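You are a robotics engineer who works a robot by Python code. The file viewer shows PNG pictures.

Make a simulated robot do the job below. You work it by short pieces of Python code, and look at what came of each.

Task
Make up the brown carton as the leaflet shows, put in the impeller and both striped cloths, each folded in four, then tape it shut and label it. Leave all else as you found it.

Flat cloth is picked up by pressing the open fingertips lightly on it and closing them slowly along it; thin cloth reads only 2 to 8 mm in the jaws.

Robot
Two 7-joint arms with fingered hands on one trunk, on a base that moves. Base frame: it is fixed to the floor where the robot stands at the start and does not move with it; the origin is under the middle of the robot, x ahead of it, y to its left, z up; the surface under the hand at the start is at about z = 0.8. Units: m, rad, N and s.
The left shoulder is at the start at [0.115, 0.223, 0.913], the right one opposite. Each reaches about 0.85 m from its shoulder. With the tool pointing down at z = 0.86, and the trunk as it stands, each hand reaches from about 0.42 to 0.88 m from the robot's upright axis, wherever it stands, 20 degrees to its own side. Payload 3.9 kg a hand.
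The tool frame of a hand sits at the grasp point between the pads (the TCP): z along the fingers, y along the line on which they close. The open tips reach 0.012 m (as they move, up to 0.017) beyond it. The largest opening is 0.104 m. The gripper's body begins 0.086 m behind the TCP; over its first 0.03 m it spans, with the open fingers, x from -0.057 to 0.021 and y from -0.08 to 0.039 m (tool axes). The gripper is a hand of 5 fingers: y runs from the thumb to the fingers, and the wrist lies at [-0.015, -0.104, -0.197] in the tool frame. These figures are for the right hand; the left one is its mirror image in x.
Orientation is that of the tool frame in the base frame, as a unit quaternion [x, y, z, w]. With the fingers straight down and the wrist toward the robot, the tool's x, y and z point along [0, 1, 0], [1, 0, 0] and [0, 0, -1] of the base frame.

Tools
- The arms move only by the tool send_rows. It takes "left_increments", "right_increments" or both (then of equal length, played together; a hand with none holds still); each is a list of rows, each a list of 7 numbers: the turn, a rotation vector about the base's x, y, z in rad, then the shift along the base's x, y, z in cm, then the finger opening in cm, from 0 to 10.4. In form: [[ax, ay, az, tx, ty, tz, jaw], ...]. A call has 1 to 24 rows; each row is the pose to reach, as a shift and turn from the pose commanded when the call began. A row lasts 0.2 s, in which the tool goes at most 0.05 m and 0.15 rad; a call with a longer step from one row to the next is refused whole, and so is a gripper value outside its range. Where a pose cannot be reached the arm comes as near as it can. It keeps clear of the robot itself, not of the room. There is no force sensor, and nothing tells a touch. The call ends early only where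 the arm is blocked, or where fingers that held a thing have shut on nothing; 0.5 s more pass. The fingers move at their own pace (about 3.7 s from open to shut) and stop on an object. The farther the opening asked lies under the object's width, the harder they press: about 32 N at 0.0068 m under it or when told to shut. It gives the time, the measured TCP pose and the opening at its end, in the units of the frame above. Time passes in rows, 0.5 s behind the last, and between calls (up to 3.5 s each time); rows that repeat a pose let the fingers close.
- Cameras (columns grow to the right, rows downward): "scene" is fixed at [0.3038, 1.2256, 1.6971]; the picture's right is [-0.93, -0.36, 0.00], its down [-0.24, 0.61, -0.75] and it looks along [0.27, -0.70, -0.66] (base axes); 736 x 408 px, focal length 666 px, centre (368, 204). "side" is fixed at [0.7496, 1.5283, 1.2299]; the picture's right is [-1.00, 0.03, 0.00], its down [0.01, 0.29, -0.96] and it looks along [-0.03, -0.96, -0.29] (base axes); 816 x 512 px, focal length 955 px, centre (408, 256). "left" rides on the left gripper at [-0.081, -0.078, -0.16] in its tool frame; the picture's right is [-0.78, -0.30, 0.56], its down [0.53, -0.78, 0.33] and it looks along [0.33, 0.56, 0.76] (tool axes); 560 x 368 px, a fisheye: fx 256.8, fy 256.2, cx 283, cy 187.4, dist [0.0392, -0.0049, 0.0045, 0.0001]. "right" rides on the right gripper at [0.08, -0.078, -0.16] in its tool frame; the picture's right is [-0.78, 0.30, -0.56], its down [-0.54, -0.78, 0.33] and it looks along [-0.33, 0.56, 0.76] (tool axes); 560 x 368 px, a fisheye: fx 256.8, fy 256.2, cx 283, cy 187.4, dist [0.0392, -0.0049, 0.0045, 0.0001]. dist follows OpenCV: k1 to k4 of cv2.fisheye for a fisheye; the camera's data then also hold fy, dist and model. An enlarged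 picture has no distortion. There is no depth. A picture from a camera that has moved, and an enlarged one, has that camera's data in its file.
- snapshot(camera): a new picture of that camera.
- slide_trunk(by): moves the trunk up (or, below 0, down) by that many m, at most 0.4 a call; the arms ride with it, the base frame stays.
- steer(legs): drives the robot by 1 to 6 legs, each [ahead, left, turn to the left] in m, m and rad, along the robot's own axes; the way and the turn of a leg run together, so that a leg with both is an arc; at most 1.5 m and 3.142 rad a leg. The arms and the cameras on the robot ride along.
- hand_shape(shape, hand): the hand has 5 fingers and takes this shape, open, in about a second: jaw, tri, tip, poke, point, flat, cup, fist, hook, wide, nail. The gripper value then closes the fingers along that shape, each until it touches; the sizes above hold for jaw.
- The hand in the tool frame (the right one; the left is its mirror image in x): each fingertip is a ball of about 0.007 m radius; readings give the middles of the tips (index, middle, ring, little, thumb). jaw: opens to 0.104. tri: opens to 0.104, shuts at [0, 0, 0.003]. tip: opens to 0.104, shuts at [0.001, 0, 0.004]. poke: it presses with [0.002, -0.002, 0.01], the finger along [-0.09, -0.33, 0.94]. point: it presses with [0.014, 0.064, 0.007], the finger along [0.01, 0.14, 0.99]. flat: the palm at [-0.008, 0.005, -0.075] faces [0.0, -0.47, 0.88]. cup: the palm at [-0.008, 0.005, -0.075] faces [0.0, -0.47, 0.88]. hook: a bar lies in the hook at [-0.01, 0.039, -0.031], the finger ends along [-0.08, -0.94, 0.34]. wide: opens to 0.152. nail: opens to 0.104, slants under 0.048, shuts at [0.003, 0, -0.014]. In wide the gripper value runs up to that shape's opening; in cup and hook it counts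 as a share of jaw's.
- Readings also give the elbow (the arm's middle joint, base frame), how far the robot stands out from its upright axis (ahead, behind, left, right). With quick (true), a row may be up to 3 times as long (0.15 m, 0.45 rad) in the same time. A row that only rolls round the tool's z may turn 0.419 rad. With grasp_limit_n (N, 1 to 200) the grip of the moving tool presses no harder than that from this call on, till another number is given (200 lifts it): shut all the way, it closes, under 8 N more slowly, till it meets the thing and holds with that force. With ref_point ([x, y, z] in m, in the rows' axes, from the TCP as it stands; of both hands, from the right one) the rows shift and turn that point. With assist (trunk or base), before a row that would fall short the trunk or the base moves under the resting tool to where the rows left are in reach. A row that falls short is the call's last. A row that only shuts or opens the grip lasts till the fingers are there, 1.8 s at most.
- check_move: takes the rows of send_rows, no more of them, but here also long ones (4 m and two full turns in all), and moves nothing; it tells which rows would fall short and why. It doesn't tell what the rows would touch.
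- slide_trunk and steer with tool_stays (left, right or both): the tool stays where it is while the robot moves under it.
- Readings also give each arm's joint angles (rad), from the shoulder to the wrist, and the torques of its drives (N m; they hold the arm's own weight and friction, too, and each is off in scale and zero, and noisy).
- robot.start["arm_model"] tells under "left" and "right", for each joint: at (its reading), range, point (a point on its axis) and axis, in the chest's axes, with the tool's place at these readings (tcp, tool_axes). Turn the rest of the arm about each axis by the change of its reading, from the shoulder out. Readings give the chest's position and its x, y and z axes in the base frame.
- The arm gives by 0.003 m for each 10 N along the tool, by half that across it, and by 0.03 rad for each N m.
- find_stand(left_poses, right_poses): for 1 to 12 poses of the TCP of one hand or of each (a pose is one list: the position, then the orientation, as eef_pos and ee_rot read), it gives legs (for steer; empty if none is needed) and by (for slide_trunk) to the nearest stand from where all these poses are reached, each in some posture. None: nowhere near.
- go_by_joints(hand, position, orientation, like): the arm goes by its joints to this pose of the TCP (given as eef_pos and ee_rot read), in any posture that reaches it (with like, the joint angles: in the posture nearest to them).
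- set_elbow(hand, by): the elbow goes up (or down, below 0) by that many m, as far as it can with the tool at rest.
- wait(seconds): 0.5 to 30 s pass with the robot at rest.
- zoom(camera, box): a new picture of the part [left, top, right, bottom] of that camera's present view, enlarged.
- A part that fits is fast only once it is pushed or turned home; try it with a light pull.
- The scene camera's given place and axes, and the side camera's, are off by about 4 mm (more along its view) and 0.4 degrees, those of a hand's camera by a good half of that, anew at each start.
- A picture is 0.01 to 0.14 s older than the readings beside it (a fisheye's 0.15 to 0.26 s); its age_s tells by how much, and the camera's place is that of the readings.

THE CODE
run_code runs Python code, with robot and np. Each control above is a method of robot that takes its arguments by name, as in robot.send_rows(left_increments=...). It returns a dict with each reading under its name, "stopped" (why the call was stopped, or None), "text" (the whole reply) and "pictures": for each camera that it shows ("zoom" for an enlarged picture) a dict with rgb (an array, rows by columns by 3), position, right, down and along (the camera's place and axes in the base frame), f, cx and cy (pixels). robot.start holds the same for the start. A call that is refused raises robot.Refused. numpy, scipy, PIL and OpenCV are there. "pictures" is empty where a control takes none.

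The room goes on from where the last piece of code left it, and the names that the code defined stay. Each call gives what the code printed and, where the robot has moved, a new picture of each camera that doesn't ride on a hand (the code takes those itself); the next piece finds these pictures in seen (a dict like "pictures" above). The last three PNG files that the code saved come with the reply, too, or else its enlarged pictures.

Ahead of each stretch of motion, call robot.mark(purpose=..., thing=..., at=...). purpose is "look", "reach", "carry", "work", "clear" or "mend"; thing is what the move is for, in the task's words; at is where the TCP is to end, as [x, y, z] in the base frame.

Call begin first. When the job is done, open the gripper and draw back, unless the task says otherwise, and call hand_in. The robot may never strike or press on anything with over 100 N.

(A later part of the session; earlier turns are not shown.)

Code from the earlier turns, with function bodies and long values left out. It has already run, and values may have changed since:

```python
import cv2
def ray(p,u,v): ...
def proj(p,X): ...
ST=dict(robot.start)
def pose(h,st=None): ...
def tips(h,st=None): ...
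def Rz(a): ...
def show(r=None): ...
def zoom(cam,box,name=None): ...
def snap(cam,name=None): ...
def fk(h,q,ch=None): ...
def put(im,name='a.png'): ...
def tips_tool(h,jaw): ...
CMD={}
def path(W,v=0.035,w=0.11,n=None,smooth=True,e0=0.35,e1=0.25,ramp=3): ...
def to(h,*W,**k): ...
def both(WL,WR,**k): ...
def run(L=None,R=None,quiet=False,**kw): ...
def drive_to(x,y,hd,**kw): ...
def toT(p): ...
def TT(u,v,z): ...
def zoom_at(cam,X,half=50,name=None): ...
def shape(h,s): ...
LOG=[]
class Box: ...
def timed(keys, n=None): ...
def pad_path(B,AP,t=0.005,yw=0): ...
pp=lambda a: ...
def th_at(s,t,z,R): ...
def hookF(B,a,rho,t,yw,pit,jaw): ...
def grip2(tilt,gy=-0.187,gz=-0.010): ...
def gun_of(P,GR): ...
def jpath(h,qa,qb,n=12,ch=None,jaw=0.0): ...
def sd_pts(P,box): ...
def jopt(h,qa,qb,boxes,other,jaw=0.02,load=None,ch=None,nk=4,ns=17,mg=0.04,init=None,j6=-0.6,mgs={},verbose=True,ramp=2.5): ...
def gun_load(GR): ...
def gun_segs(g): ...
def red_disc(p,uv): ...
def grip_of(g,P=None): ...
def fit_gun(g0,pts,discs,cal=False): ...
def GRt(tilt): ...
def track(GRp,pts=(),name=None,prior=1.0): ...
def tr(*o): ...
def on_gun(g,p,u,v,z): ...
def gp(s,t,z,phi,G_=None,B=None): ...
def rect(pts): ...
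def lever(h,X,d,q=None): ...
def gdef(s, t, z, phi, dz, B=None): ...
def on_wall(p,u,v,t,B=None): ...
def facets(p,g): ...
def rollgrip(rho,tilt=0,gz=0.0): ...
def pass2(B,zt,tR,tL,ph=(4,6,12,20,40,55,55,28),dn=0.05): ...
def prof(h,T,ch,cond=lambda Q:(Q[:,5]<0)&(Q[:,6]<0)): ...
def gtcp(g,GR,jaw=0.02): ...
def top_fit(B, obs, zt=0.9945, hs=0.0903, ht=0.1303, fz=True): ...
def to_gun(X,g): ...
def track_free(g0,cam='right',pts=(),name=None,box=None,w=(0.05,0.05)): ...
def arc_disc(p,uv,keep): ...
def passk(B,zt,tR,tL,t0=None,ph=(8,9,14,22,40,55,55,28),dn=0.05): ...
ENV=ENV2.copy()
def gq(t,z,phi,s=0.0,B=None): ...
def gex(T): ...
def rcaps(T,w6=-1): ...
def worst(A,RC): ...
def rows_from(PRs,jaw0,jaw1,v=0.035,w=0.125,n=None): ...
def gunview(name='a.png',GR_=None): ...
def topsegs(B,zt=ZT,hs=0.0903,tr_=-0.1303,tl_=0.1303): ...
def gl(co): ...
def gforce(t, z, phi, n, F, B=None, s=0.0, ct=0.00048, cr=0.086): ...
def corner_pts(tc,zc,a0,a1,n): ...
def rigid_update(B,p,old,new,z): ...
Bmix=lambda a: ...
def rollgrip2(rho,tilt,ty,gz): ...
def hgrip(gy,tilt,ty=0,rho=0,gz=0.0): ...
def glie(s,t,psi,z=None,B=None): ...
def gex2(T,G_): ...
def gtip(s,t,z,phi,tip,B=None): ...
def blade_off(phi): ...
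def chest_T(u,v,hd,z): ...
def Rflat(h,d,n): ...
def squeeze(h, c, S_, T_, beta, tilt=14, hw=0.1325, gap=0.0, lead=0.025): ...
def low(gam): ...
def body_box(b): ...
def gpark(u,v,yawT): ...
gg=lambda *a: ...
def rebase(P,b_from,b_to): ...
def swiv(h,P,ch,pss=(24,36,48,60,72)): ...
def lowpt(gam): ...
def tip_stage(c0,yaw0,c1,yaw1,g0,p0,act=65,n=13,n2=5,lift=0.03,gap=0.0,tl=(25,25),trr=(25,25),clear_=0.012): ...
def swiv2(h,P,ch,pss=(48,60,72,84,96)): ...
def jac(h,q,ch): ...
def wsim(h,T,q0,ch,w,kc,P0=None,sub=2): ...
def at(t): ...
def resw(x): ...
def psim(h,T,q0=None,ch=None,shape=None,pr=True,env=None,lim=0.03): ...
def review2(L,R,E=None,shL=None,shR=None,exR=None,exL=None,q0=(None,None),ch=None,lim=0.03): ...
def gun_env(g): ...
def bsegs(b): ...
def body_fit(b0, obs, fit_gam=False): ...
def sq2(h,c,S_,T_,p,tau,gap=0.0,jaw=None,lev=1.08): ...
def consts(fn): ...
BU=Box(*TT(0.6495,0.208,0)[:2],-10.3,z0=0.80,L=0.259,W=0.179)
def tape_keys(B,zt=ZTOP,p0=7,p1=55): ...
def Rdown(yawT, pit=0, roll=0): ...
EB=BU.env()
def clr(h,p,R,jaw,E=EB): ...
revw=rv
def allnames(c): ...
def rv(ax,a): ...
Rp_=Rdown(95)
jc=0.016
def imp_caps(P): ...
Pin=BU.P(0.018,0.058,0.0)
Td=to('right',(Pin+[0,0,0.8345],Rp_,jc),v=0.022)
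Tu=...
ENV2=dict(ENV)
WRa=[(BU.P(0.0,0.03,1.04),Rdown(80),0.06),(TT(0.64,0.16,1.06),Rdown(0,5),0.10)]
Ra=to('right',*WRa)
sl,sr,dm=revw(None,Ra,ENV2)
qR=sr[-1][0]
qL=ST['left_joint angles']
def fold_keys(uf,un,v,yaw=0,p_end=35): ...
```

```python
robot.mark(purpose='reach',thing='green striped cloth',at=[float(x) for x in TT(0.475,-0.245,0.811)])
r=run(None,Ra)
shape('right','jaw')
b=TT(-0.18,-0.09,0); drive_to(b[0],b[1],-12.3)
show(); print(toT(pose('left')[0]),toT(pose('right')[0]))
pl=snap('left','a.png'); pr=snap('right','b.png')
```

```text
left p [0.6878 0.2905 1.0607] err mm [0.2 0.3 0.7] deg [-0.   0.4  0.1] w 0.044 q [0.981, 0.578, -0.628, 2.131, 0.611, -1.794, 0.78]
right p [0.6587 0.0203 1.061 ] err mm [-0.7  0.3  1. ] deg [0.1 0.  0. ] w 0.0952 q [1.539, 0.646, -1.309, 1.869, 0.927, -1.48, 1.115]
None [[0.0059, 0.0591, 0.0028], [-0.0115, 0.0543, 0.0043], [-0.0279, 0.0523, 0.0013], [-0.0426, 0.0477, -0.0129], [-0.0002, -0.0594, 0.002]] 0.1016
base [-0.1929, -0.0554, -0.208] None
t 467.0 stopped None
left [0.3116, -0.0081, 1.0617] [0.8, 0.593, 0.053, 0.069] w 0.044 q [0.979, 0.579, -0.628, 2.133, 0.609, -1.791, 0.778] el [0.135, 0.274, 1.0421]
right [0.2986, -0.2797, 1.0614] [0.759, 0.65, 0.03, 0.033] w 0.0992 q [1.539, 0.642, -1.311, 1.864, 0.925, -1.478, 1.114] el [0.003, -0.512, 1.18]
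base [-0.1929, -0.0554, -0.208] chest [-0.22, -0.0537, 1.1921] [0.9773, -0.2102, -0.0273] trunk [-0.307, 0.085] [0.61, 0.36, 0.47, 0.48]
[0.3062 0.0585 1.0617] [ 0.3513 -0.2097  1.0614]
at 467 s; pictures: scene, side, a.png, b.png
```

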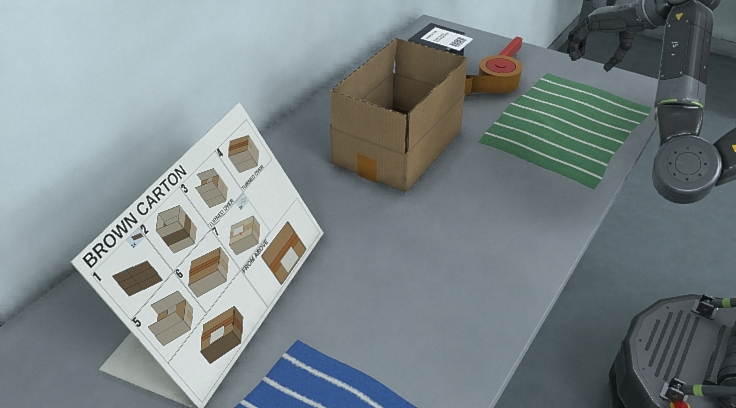

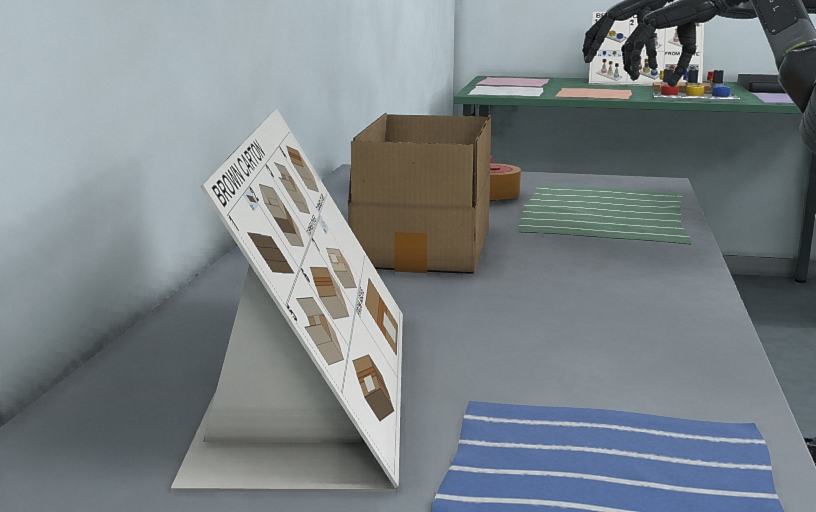

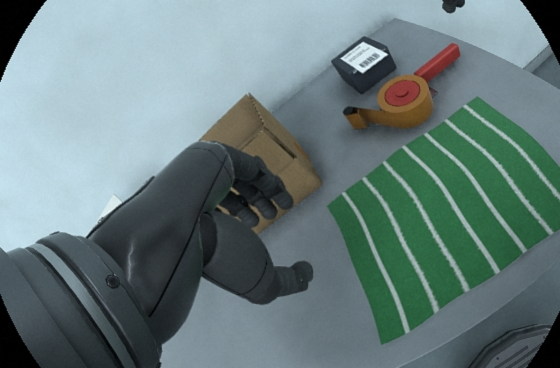

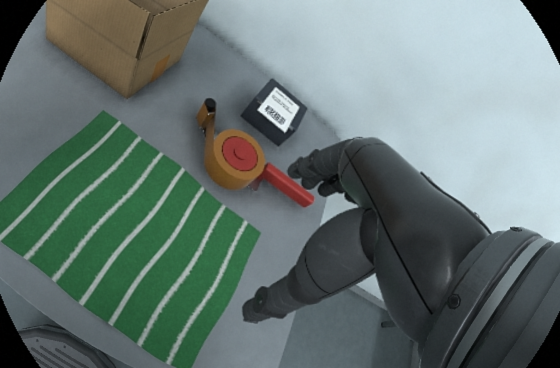

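```python
def topv(p,u0,u1,v0,v1,z=0.802,ppm=1500,step=0.05):
    us=np.arange(u1,u0,-1/ppm); vs=np.arange(v1,v0,-1/ppm)
    V,U=np.meshgrid(vs,us); X=np.stack([U,V,np.full_like(U,z)],-1)@Rz(-12.3).T
    q=proj(p,X).astype(np.float32)
    im=cv2.remap(np.asarray(p['rgb']).astype(np.uint8),q[...,0],q[...,1],cv2.INTER_CUBIC); ov=im.copy()
    for u in np.arange(np.ceil(u0/step)*step,u1,step):
        y=int(round((u1-u)*ppm)); cv2.line(ov,(0,y),(im.shape[1],y),(255,255,0),1); cv2.putText(im,'%.2f'%u,(2,y-2),0,0.4,(255,0,0),1); cv2.putText(ov,'%.2f'%u,(2,y-2),0,0.4,(255,0,0),1)
    for v in np.arange(np.ceil(v0/step)*step,v1,step):
        x=int(round((v1-v)*ppm)); cv2.line(ov,(x,0),(x,im.shape[0]),(255,255,0),1); cv2.putText(im,'%.2f'%v,(x+2,11),0,0.4,(255,0,0),1); cv2.putText(ov,'%.2f'%v,(x+2,11),0,0.4,(255,0,0),1)
    return cv2.addWeighted(im,0.65,ov,0.35,0)
zg=zoom('scene',[460,55,680,200])
put(topv(zg,0.17,0.60,-0.33,0.17),'a.png'); put(topv(pl,0.17,0.60,-0.33,0.17),'b.png'); put(topv(pr,0.17,0.60,-0.33,0.17),'c.png')
```

```text
at 467 s; pictures: a.png, b.png, c.png
```

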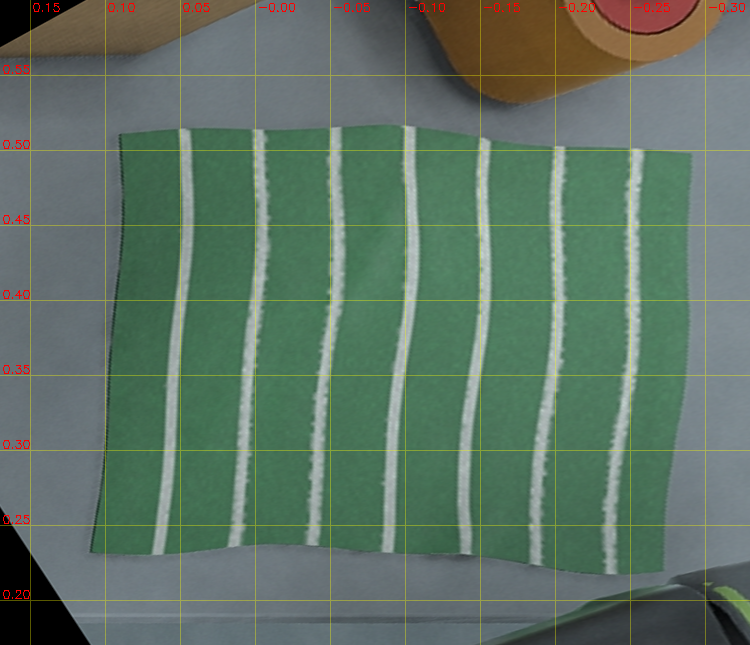

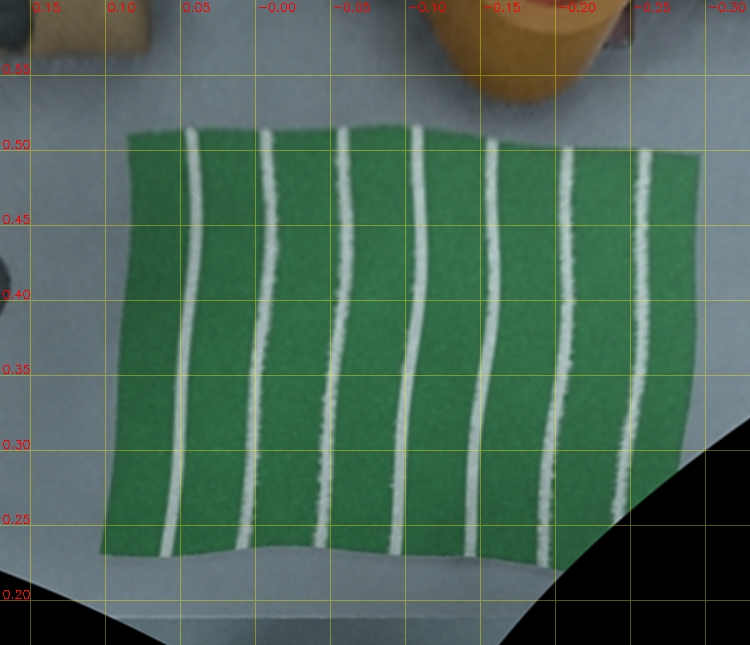

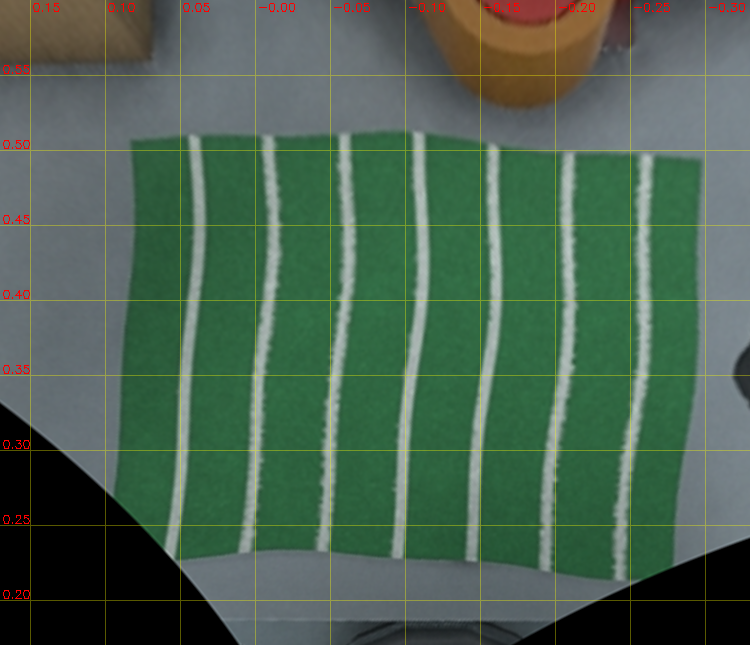

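```python
jo=0.044; half=0.029
RLc=Rdown(0); RRc=Rdown(-1)
PL0=TT(0.510-0.004-half,0.061,0.0); PR0=TT(0.497-0.004-half,-0.273,0.0)
Z=lambda z: np.array([0,0,z])
WL=[(TT(0.455,0.061,0.90),RLc,jo),(PL0+Z(0.83),RLc,jo)]; WR=[(TT(0.445,-0.265,0.90),RRc,0.055),(PR0+Z(0.83),RRc,jo)]
L,R=both(WL,WR,n=13)
L+=[(PL0+Z(z),RLc,jo) for z in (0.82,0.813,0.810)]; R+=[(PR0+Z(z),RRc,jo) for z in (0.82,0.813,0.810)]
sl,sr,dm=revw(L,R,ENV2)
r=run(L,R,grasp_limit_n=200)
for h in ('left','right'): print(h,np.round([toT(x) for x in tips(h)],4).tolist()); print(ST[h+'_fingertips'])
print(np.round(tips_tool('right',jo),4).tolist())
pl=zoom_at('left',PL0+Z(0.805),75,'a.png'); pr=zoom_at('right',PR0+Z(0.805),75,'b.png')
```

```text
left n 16 ikerr 0.0000 margin 0.25 (J6 row 0) elbow z min 1.010 q [ 0.95  0.27 -0.83  1.    0.46 -1.04  0.55] {'table': (-0.001, 15)}
right n 16 ikerr 0.0000 margin 0.55 (J6 row 0) elbow z min 1.071 q [ 1.18  0.46 -1.41  1.11  0.76 -0.91  0.88] {'table': (-0.001, 15)}
 arms 0.099 row 0 chest 0.218 steps [0.029, 0.026] [0.026, 0.016]
  near: table:L -0.001@15, table:R -0.001@15, gunroll:R 0.031@14, wN:L 0.022@12, N:L 0.028@10, wR:L 0.028@12, R:L 0.034@10
left p [ 0.481  -0.0407  0.8125] err mm [2.  1.3 2.5] deg [-0.4 -0.3 -0. ] w 0.044 q [0.925, 0.271, -0.778, 1.033, 0.424, -1.058, 0.531]
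right p [ 0.3974 -0.3639  0.814 ] err mm [2.2 1.7 4. ] deg [-0.4 -0.3  0.2] w 0.044 q [1.196, 0.476, -1.435, 1.133, 0.759, -0.908, 0.901]
left [[0.5078, 0.0566, 0.8083], [0.5082, 0.073, 0.8085], [0.5071, 0.0907, 0.8129], [0.5101, 0.1058, 0.825], [0.4488, 0.0627, 0.8098]]
[[-0.0061, 0.0291, 0.0044], [0.0103, 0.0295, 0.0041], [0.028, 0.0285, -0.0004], [0.0431, 0.0315, -0.0125], [0.0, -0.0298, 0.0025]]
right [[0.4953, -0.2657, 0.8104], [0.4952, -0.2828, 0.8109], [0.4959, -0.2981, 0.8149], [0.4967, -0.3141, 0.8259], [0.4356, -0.27, 0.8108]]
[[0.0056, 0.0294, 0.0038], [-0.0115, 0.0295, 0.0033], [-0.0268, 0.0305, -0.0006], [-0.0428, 0.0316, -0.0115], [0.0005, -0.0302, 0.003]]
[[0.006, 0.0286, 0.0036], [-0.011, 0.029, 0.004], [-0.0274, 0.03, 0.0], [-0.0424, 0.0299, -0.015], [0.0, -0.0296, 0.0026]]
at 471 s; pictures: scene, side, a.png, b.png
```

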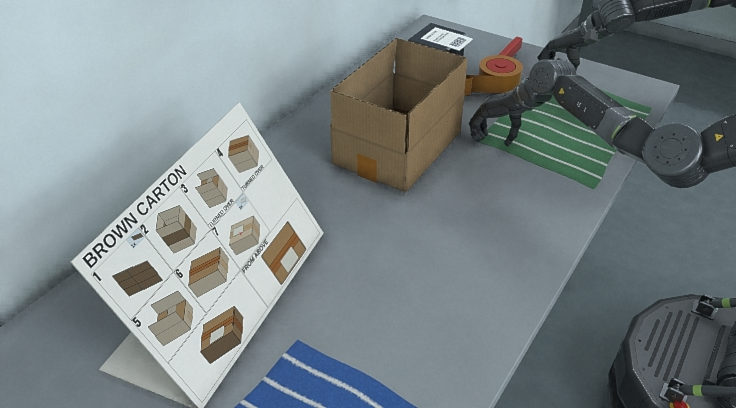

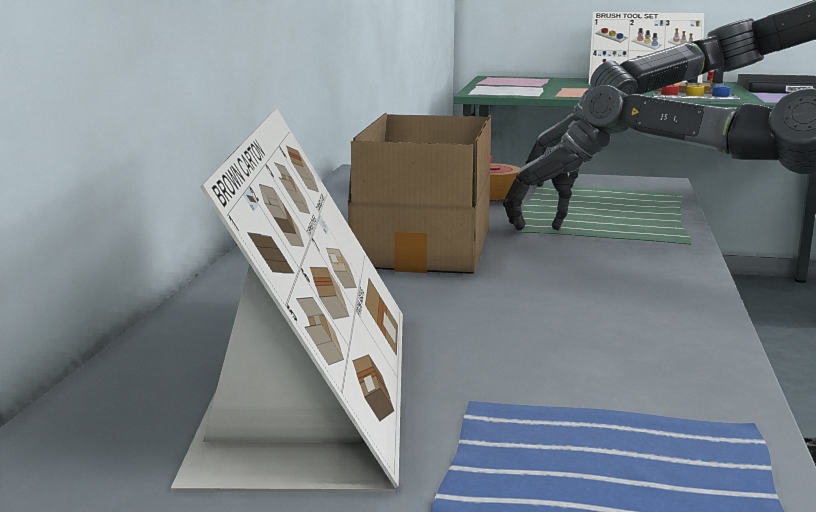

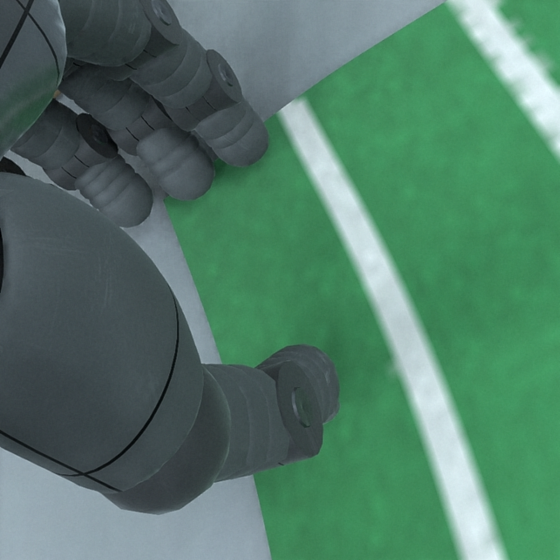

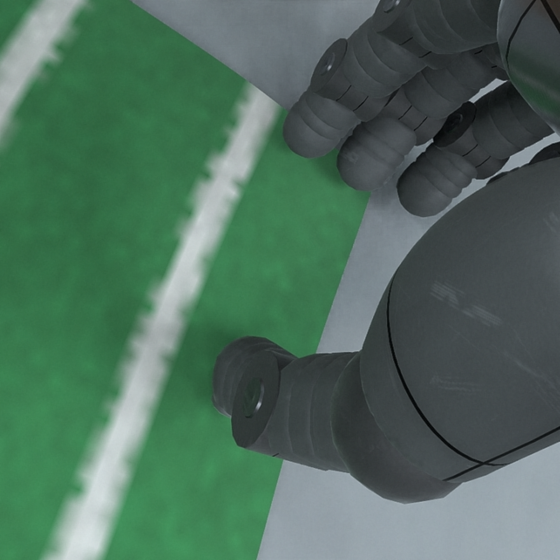

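```python
robot.mark(purpose='work',thing='green striped cloth',at=[float(x) for x in TT(0.25,-0.26,0.82)])
js=[0.04,0.036,0.032,0.028,0.024,0.02,0.016,0.012,0.0]
L=[(PL0+Z(0.8103),RLc,j) for j in js]; R=[(PR0+Z(0.8115),RRc,j) for j in js]
r=run(L,R)
for h in ('left','right'): print(h,np.round([toT(x) for x in tips(h)],4).tolist()); print(ST[h+'_fingertips'])
pl=zoom_at('left',PL0+Z(0.81),90,'a.png'); pr=zoom_at('right',PR0+Z(0.81),90,'b.png'); zs=zoom_at('side',PL0+Z(0.82),45,'c.png')
```

```text
left p [ 0.4812 -0.0412  0.8134] err mm [2.2 0.8 3.1] deg [-0.5 -0.1 -0. ] w 0.0 q [0.929, 0.267, -0.778, 1.028, 0.428, -1.061, 0.527]
right p [ 0.3978 -0.3638  0.8151] err mm [2.6 1.8 3.6] deg [-0.  -0.2  0.1] w 0.0 q [1.197, 0.475, -1.433, 1.131, 0.768, -0.908, 0.894]
left [[0.4843, 0.0565, 0.8086], [0.4804, 0.0739, 0.809], [0.4794, 0.09, 0.8138], [0.4796, 0.1043, 0.8248], [0.4748, 0.0619, 0.8093]]
[[-0.0057, 0.0054, 0.0049], [0.0117, 0.0014, 0.0043], [0.0277, 0.0005, -0.0006], [0.042, 0.0007, -0.0117], [-0.0003, -0.0041, 0.0041]]
right [[0.4711, -0.2632, 0.8099], [0.4696, -0.2815, 0.8102], [0.4647, -0.2977, 0.8151], [0.467, -0.3129, 0.8273], [0.4654, -0.2712, 0.8111]]
[[0.0076, 0.0048, 0.0052], [-0.0107, 0.0036, 0.0049], [-0.027, -0.001, 0.0], [-0.0422, 0.0016, -0.0122], [-0.0005, -0.0008, 0.004]]
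at 479 s; pictures: scene, side, a.png, b.png, c.png
```

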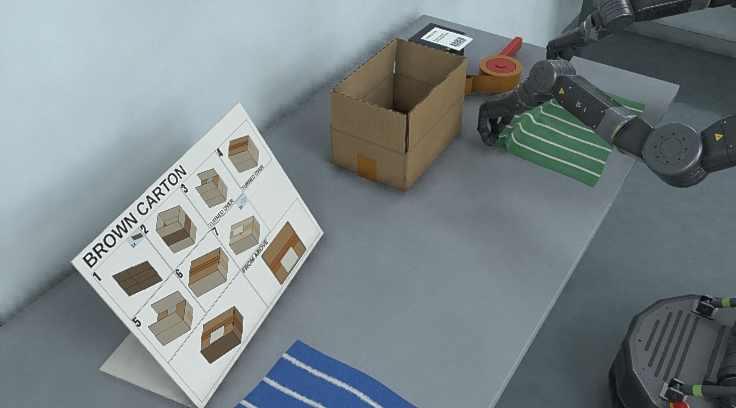

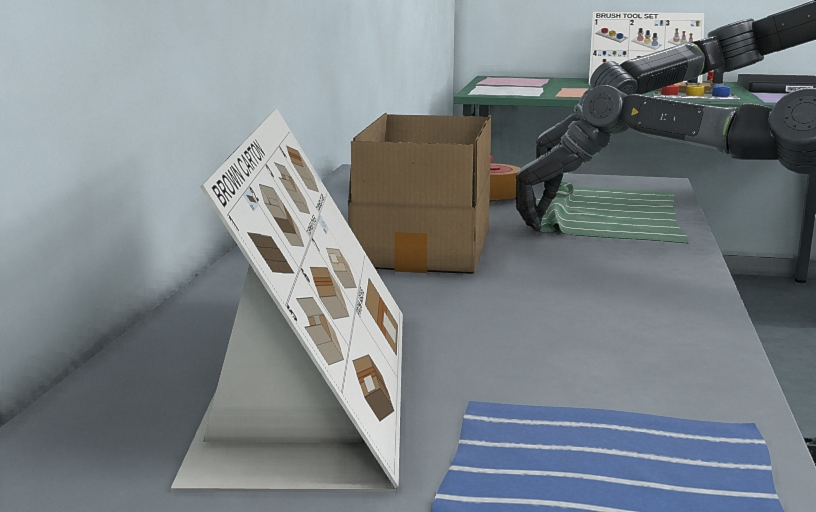

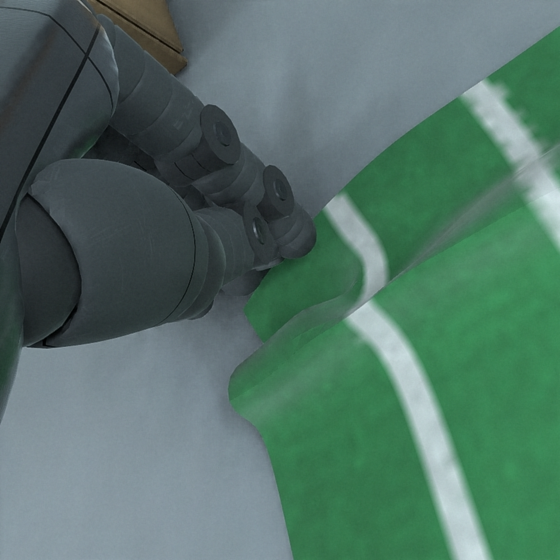

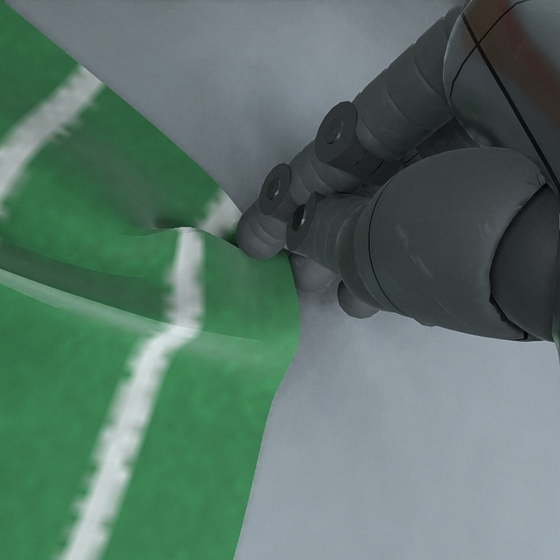

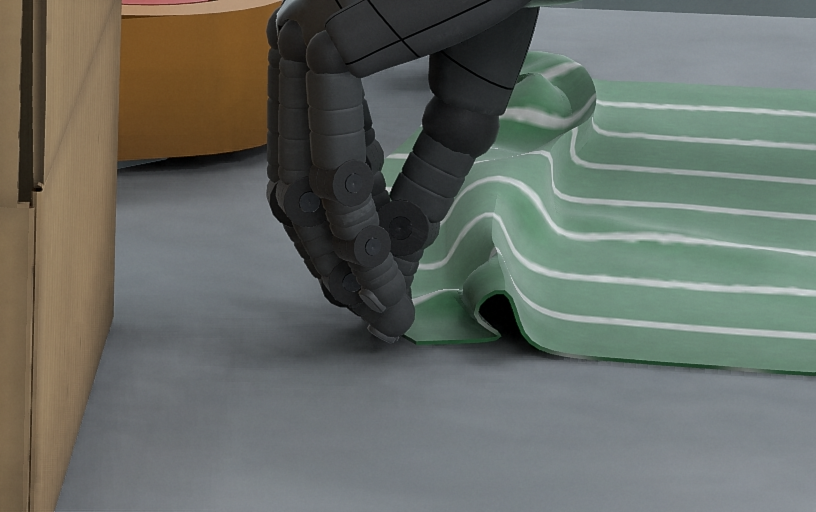

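```python
pl=snap('left','a.png'); pr=snap('right','b.png'); zg=zoom('scene',[460,55,680,200],'c.png')
for h in ('left','right'): print(h,ST[h+'_joint torques'])
```

```text
left [14.01, -0.68, 3.19, 2.02, -0.14, -0.13, -0.08]
right [13.26, 1.95, 3.38, 0.8, -0.26, 0.11, 0.06]
at 482 s; pictures: a.png, b.png, c.png
```

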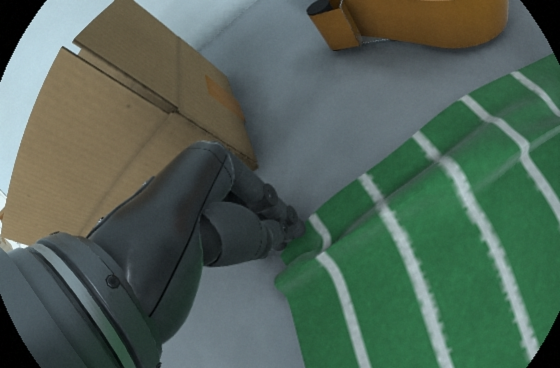

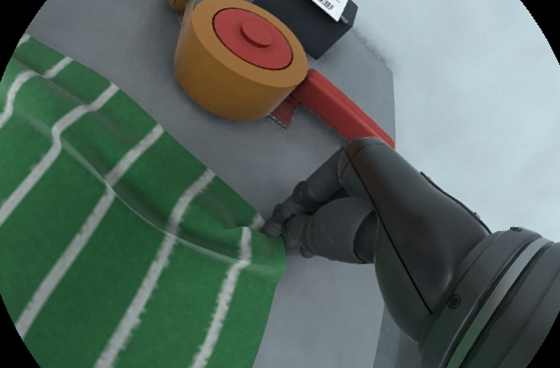

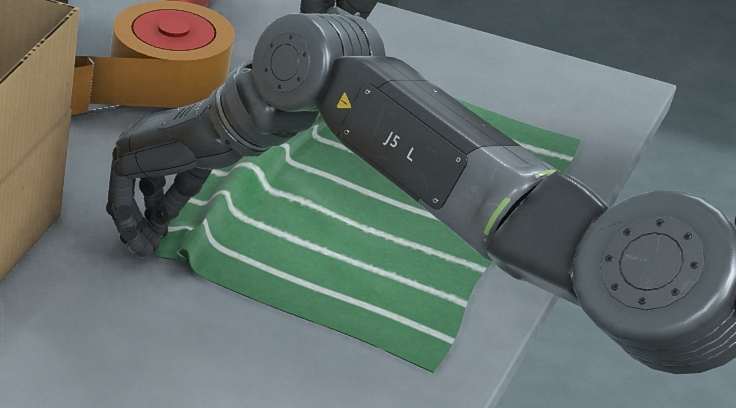

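```python
za=zoom_at('side',TT(0.45,-0.2,0.82),40,'a.png')
im1=topv(pl,0.36,0.54,-0.12,0.12,ppm=2500,step=0.02); im2=topv(pr,0.36,0.54,-0.33,-0.09,ppm=2500,step=0.02)
put(np.hstack([im1,im2]),'b.png')
```

```text
at 485 s; pictures: a.png, b.png
```

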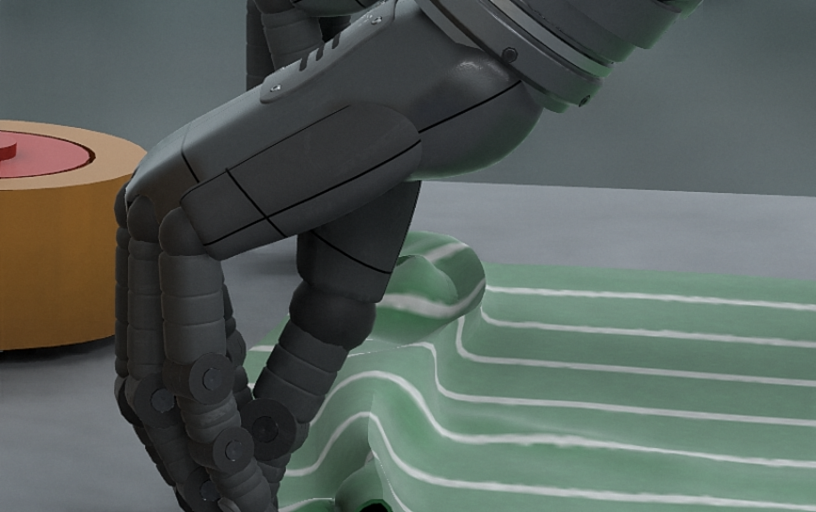

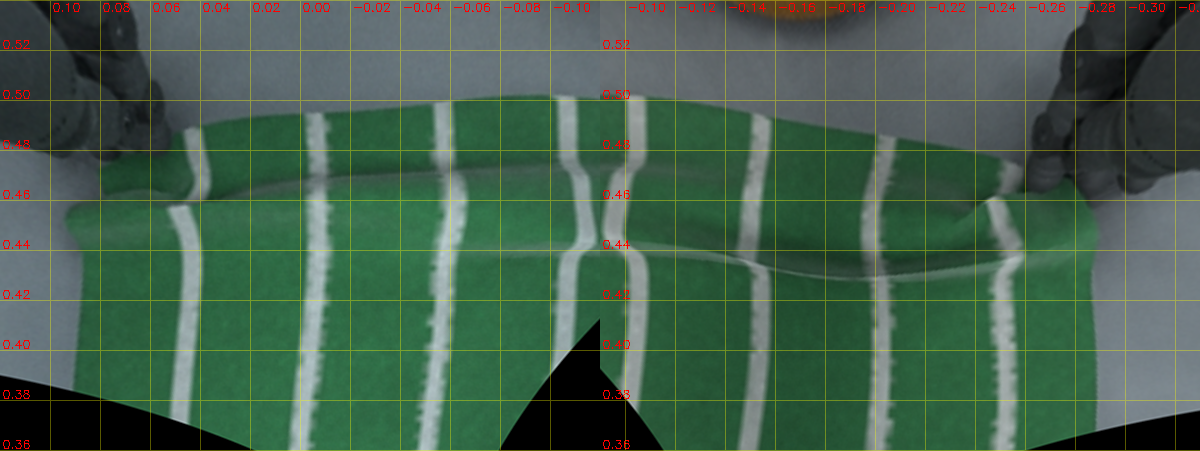

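```python
for i,x in enumerate(LOG):
    for h in ('left','right'):
        if x[h+'_width']<0.001 and x[h+'_shape']=='jaw' and i in (0,1,2,3,4,5,6,7,8,9,10,18,19,54,55): print(i,h,x[h+'_fingertips'])
za=zoom_at('right',TT(0.465,-0.27,0.81),45,'a.png'); zb=zoom_at('left',TT(0.46,-0.26,0.82),40,'b.png')
```

```text
10 left [[-0.0067, 0.0018, 0.0041], [0.0063, 0.0027, 0.0039], [0.0277, 0.002, 0.0014], [0.0435, 0.0021, -0.0114], [-0.0011, -0.01, 0.0029]]
10 right [[0.0059, 0.0022, 0.0025], [-0.0113, 0.0025, 0.0015], [-0.0271, 0.0037, 0.0016], [-0.0424, 0.0034, -0.0121], [-0.0003, -0.0104, 0.0012]]
18 right [[0.0071, 0.0007, 0.0025], [-0.0112, 0.0023, 0.004], [-0.0265, 0.0169, 0.0], [-0.0426, 0.0057, -0.0122], [-0.0027, -0.0061, 0.0]]
19 right [[0.007, 0.0039, 0.004], [-0.0112, 0.0023, 0.004], [-0.028, 0.0202, 0.0001], [-0.0426, 0.0057, -0.0122], [-0.0022, -0.0055, 0.0018]]
54 left [[-0.0057, 0.0042, 0.0046], [0.0109, 0.005, 0.0043], [0.0285, 0.0033, -0.0007], [0.0428, 0.0054, -0.0119], [-0.0004, -0.0053, 0.0031]]
55 left [[-0.0065, 0.0055, 0.0045], [0.0095, 0.0041, 0.0034], [0.0285, 0.0033, -0.0007], [0.0428, 0.0054, -0.0119], [-0.0009, -0.0043, 0.0031]]
at 488 s; pictures: a.png, b.png
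```

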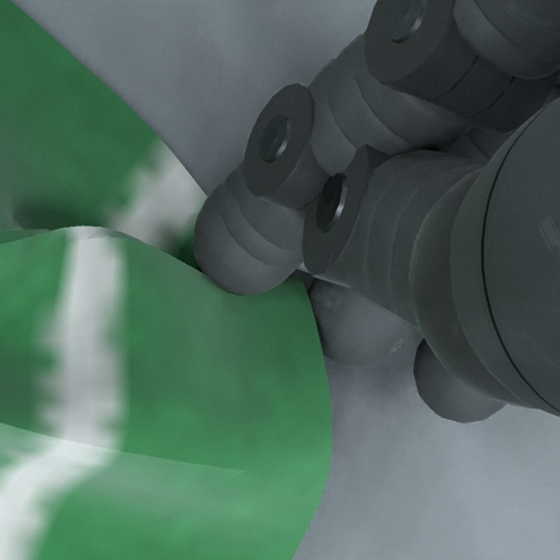

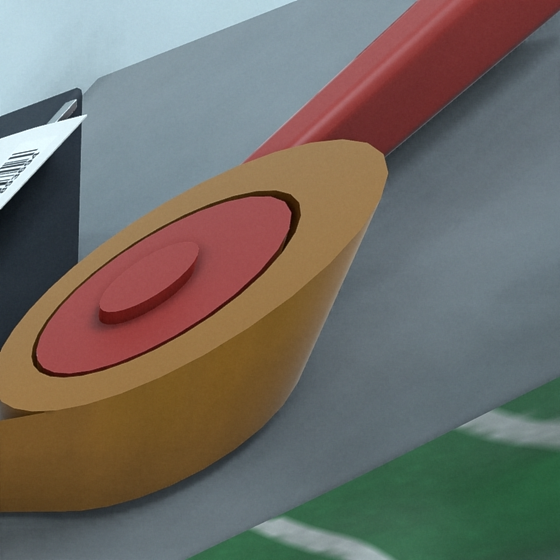

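```python
robot.mark(purpose='mend',thing='green striped cloth',at=[float(x) for x in PR0+Z(0.84)])
L=[(PL0+Z(z),RLc,0.0) for z in (0.818,0.83,0.84)]; R=[(PR0+Z(z),RRc,0.0) for z in (0.818,0.83,0.84)]
r=run(L,R)
pl=zoom_at('left',PL0+Z(0.82),90,'a.png'); pr=zoom_at('right',PR0+Z(0.82),90,'b.png'); zs=zoom_at('side',PL0+Z(0.82),45,'c.png')
for h in ('left','right'): print(ST[h+'_fingertips'])
```

```text
left p [ 0.4803 -0.0407  0.8393] err mm [ 1.3  1.3 -0.7] deg [-0.3  0.  -0. ] w 0.0 q [0.956, 0.297, -0.792, 1.1, 0.457, -1.131, 0.546]
right p [ 0.3967 -0.3631  0.8394] err mm [ 1.5  2.5 -0.6] deg [-0.1  0.1  0.1] w 0.0 q [1.229, 0.501, -1.415, 1.194, 0.784, -0.969, 0.894]
[[-0.0084, 0.0031, 0.0048], [0.0113, 0.0007, 0.0034], [0.0286, 0.0033, -0.0005], [0.0416, 0.0048, -0.0118], [0.0008, 0.0003, 0.0]]
[[0.0086, 0.0012, 0.0016], [-0.0119, 0.0014, 0.0029], [-0.0267, 0.0041, -0.0003], [-0.0418, 0.005, -0.0118], [-0.0007, 0.0063, -0.0009]]
at 491 s; pictures: scene, side, a.png, b.png, c.png
```

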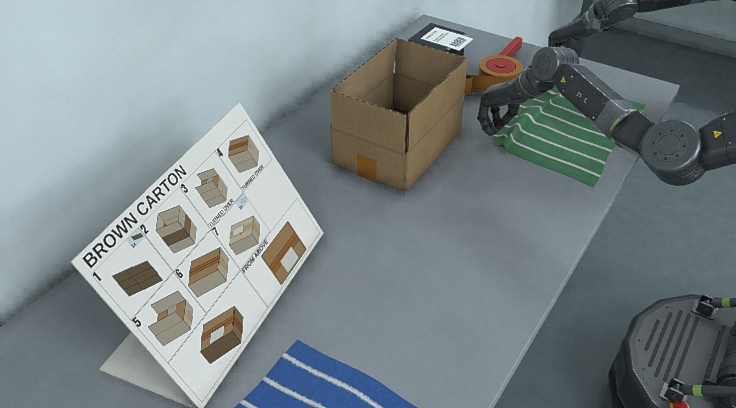

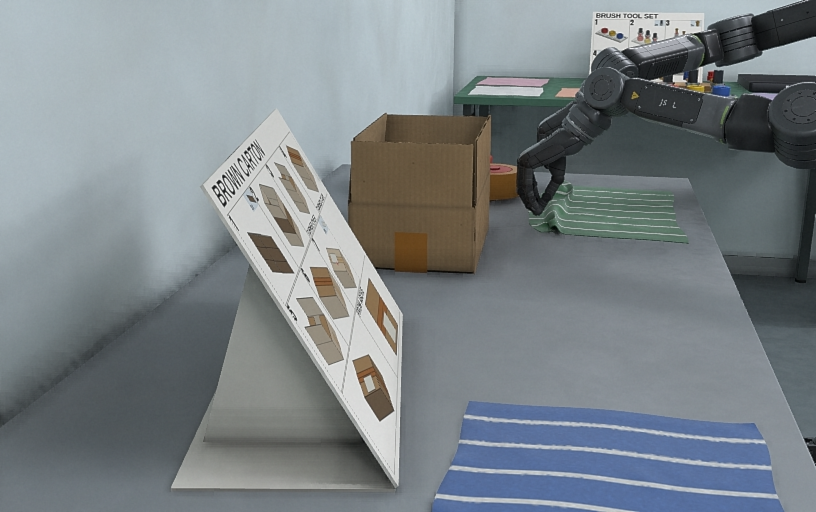

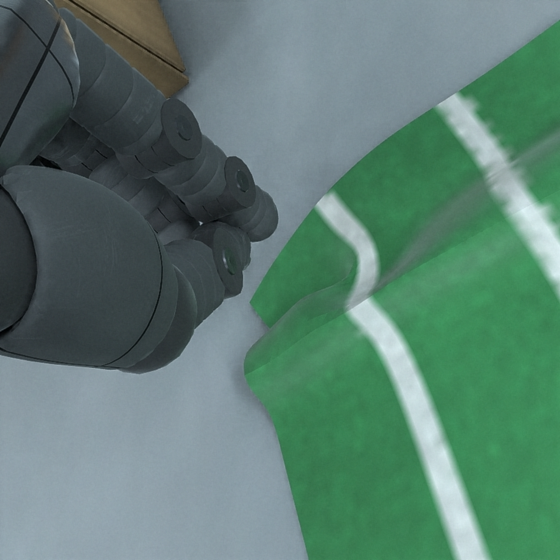

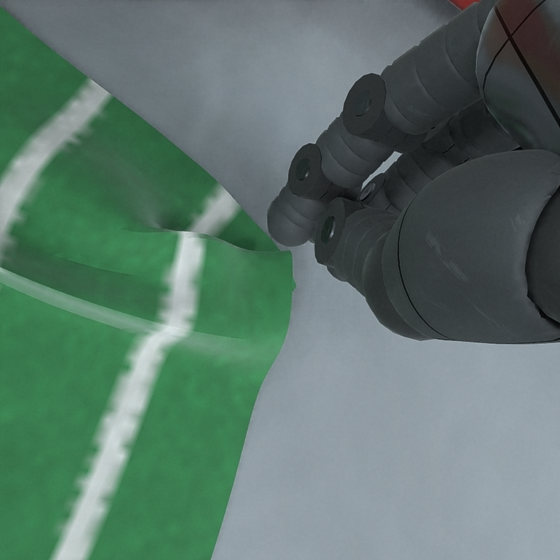

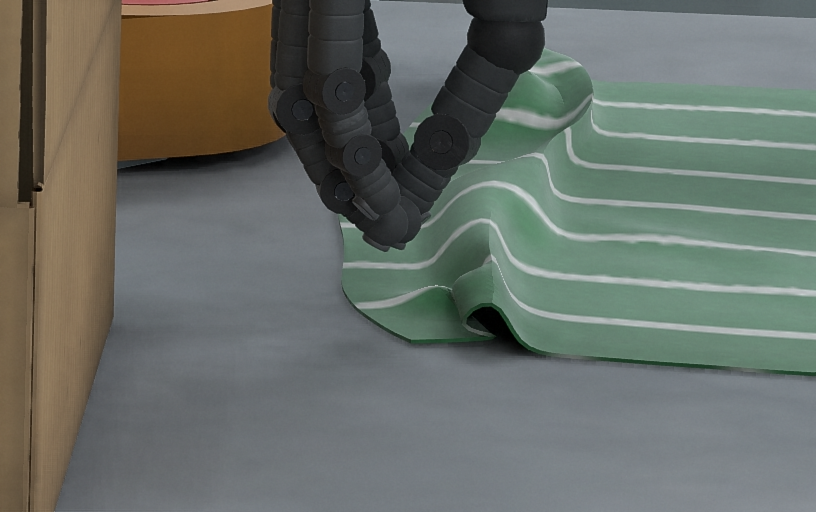

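```python
def onv(p,u,v,vv):
    o,d=np.array(p['position']),ray(p,u,v)
    if isinstance(d,tuple): o,d=d
    n=TT(0,1,0); t=(vv-o@n)/(d@n); return toT(o+t*d)
for nm,(x,y,vv) in dict(edge0=(412,343,0.08),foot0=(492,340,0.083),top0=(487,303,0.085),nfoot0=(540,352,0.087),e1=(358,308,0.042),f1=(440,288,0.042),top1=(490,258,0.043),nf1=(540,312,0.045),top2=(482,220,-0.005),top3=(497,184,-0.055),top4=(540,155,-0.105),o5=(572,128,-0.155),o6=(592,98,-0.2),t7=(560,55,-0.25),o7=(585,75,-0.25)).items():
    print(nm,np.round(onv(zs,x,y,vv),3))
pr=snap('right'); pl=snap('left')
im1=topv(pl,0.36,0.54,-0.12,0.12,z=0.803,ppm=2500,step=0.02); im2=topv(pr,0.36,0.54,-0.33,-0.09,z=0.803,ppm=2500,step=0.02)
put(np.hstack([im1,im2]),'b.png')
za=zoom_at('scene',TT(0.45,-0.1,0.82),60,'a.png')
```

```text
edge0 [0.474 0.08  0.799]
foot0 [0.451 0.083 0.802]
top0 [0.453 0.085 0.814]
nfoot0 [0.437 0.087 0.8  ]
e1 [0.493 0.042 0.799]
f1 [0.468 0.042 0.807]
top1 [0.454 0.043 0.817]
nf1 [0.438 0.045 0.801]
top2 [ 0.458 -0.005  0.817]
top3 [ 0.455 -0.055  0.816]
top4 [ 0.443 -0.105  0.814]
o5 [ 0.434 -0.155  0.812]
o6 [ 0.429 -0.2    0.813]
t7 [ 0.441 -0.25   0.817]
o7 [ 0.432 -0.25   0.81 ]
at 491 s; pictures: b.png, a.png
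```

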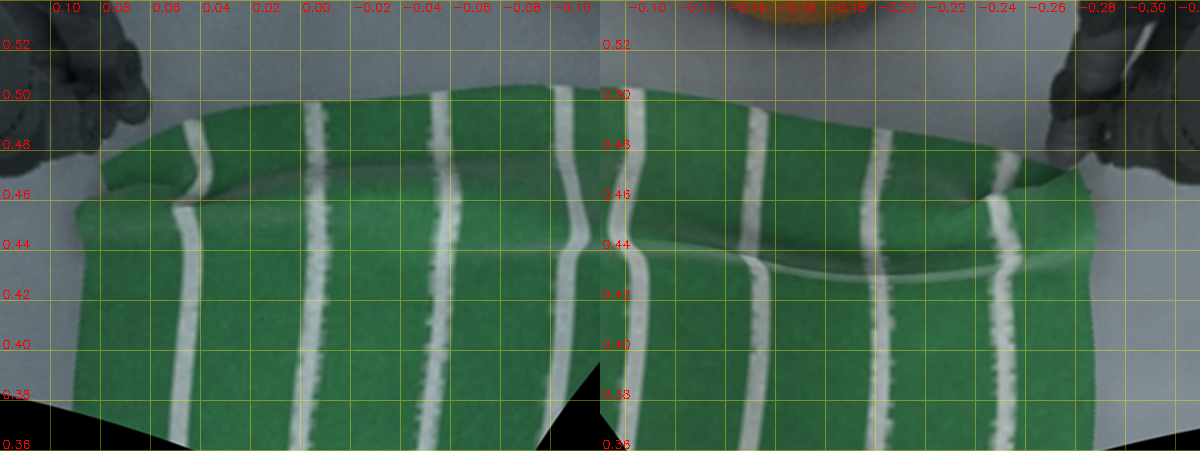

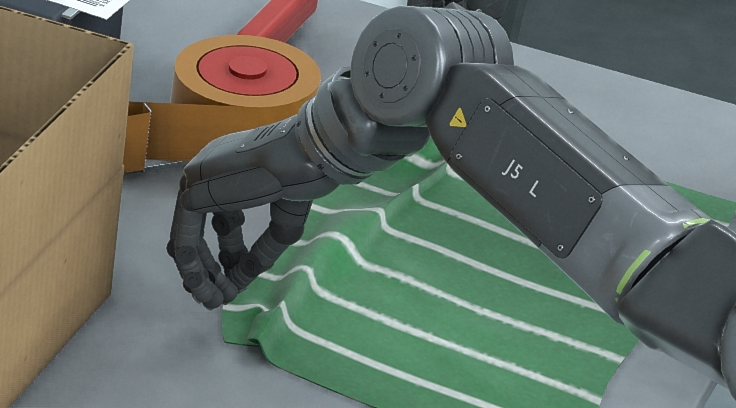

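```python
zg=zoom('scene',[460,55,680,200]); zs=zoom('side',[505,170,705,260])
put(topv(zg,0.17,0.55,-0.33,0.17),'a.png'); put(topv(zs,0.17,0.55,-0.33,0.17),'b.png')
```

```text
at 491 s; pictures: a.png, b.png
```

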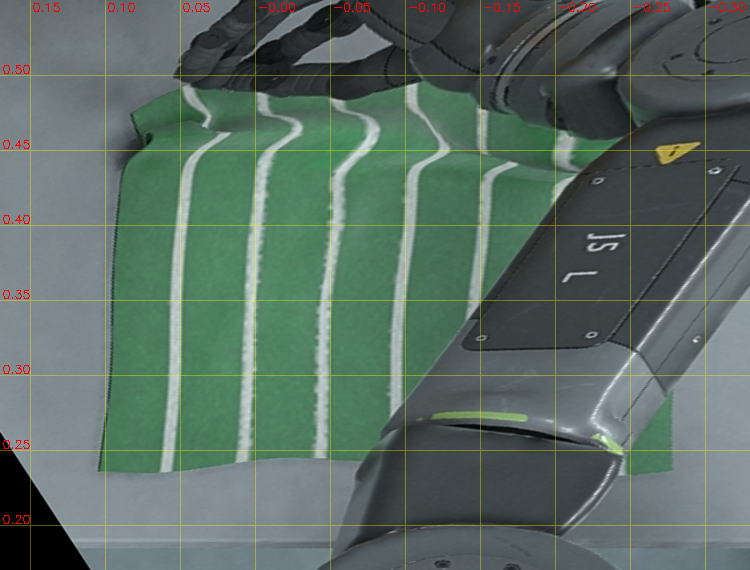

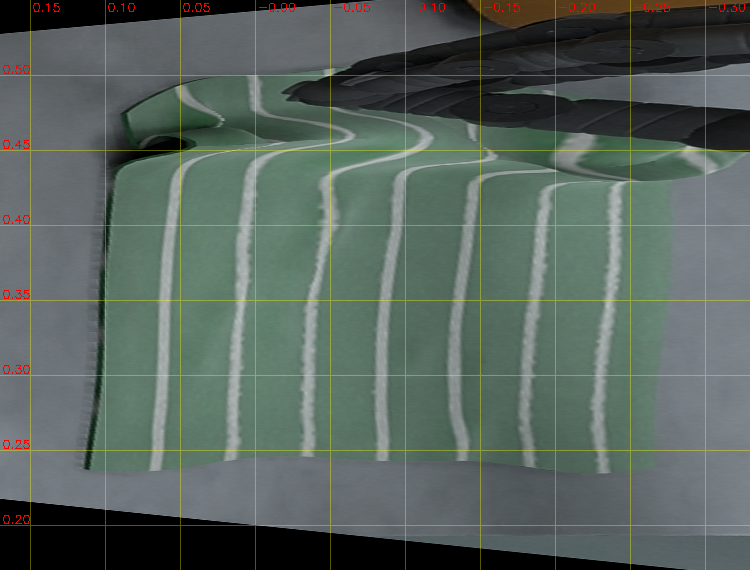

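```python
jo=0.055
PL0=TT(0.377,0.033,0.0); PR0=TT(0.374,-0.228,0.0)
RLc=Rdown(0,1.3); RRc=Rdown(0,1.0)
robot.mark(purpose='reach',thing='green striped cloth',at=[float(x) for x in PR0+Z(0.812)])
L=timed([(0,CMD['left']),(7,(PL0+Z(0.84)+TT(0.01,0,0),RLc,0.04)),(10,(PL0+Z(0.822),RLc,jo)),(11,(PL0+Z(0.815),RLc,jo)),(12,(PL0+Z(0.8112),RLc,jo))])
R=timed([(0,CMD['right']),(7,(PR0+Z(0.84)+TT(0.01,0,0),RRc,0.04)),(10,(PR0+Z(0.823),RRc,jo)),(11,(PR0+Z(0.816),RRc,jo)),(12,(PR0+Z(0.8122),RRc,jo))])
sl,sr,dm=revw(L,R,ENV2)
r=run(L,R)
def tipz():
    for h in ('left','right'): 
        t=tips(h); print(h,'z idx/mid/ring/thumb',np.round(t[[0,1,2,4],2],4),'u',np.round([toT(x)[0] for x in t[[0,1,2,4]]],4),'v',np.round([toT(x)[1] for x in t[[0,1,2,4]]],4),'w',ST[h+'_width'])
tipz()
zs=zoom_at('side',PL0+Z(0.82),35,'c.png')
```

```text
left n 12 ikerr 0.0000 margin 0.68 (J6 row 7) elbow z min 0.962 q [ 0.71  0.41 -0.83  1.56  0.3  -1.27  0.78] {'table': (-0.0, 11)}
right n 12 ikerr 0.0000 margin 0.86 (J6 row 7) elbow z min 1.057 q [ 1.09  0.59 -1.43  1.58  0.54 -1.12  1.18] {'table': (0.001, 11)}
 arms 0.060 row 7 chest 0.301 steps [0.019, 0.005] [0.019, 0.005]
  near: table:L -0.000@11, table:R 0.001@11
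left p [ 0.3761 -0.0476  0.8129] err mm [0.7 0.5 1.7] deg [-0.2  0.4 -0. ] w 0.0528 q [0.717, 0.412, -0.833, 1.564, 0.311, -1.276, 0.782]
right p [ 0.3183 -0.3001  0.8133] err mm [1.5 2.3 1.1] deg [-0.   0.2 -0. ] w 0.0536 q [1.138, 0.583, -1.484, 1.578, 0.562, -1.105, 1.211]
left z idx/mid/ring/thumb [0.81   0.8092 0.8133 0.8094] u [0.4115 0.4131 0.4125 0.3424] v [0.0274 0.0443 0.062  0.0334] w 0.0528
right z idx/mid/ring/thumb [0.8098 0.8097 0.814  0.8098] u [0.4092 0.4093 0.4099 0.3407] v [-0.2192 -0.2365 -0.2529 -0.2256] w 0.0536
at 494 s; pictures: scene, side, c.png
```

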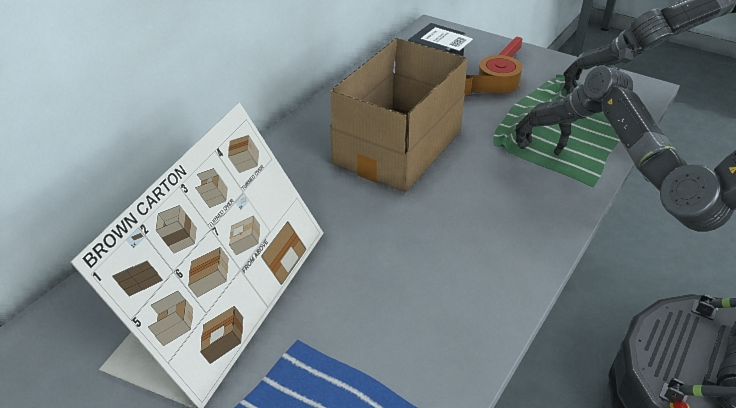

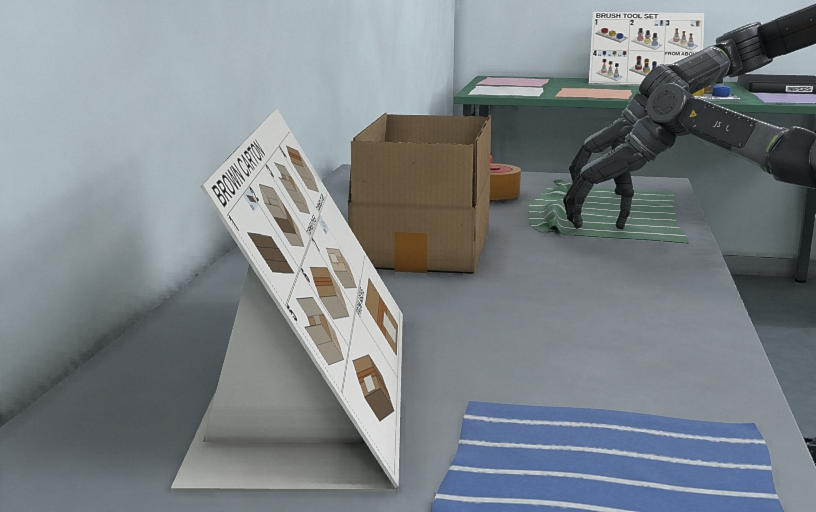

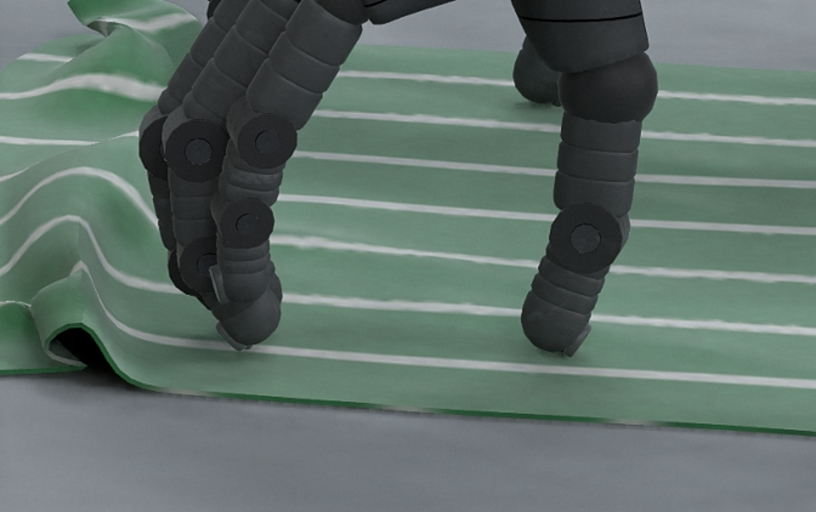

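```python
robot.mark(purpose='work',thing='green striped cloth',at=[float(x) for x in PR0+Z(0.812)])
js=[0.05,0.045,0.04,0.035,0.03,0.025]; pit=np.linspace(1.4,2.0,6)
L=[(PL0+Z(0.8110),Rdown(0,p+0.2),j) for j,p in zip(js,pit)]; R=[(PR0+Z(0.8116),Rdown(0,p),j) for j,p in zip(js,pit)]
r=run(L,R); tipz()
zs=zoom_at('side',PL0+Z(0.82),35,'c.png'); pr=zoom_at('right',PR0+Z(0.81),90,'b.png')
```

```text
left p [ 0.3758 -0.0479  0.8118] err mm [0.4 0.2 0.8] deg [-0.2  0.6 -0.1] w 0.0252 q [0.712, 0.415, -0.834, 1.571, 0.298, -1.267, 0.785]
right p [ 0.3184 -0.3001  0.8108] err mm [ 1.6  2.3 -0.8] deg [ 0.2  0.3 -0. ] w 0.0224 q [1.127, 0.586, -1.484, 1.583, 0.536, -1.098, 1.227]
left z idx/mid/ring/thumb [0.8096 0.8091 0.8112 0.8093] u [0.3923 0.3936 0.3939 0.3598] v [0.0275 0.0439 0.06   0.0329] w 0.0252
right z idx/mid/ring/thumb [0.8093 0.8095 0.8115 0.8141] u [0.387  0.392  0.3931 0.3743] v [-0.2193 -0.236  -0.2534 -0.2235] w 0.0224
at 496 s; pictures: scene, side, c.png, b.png
```

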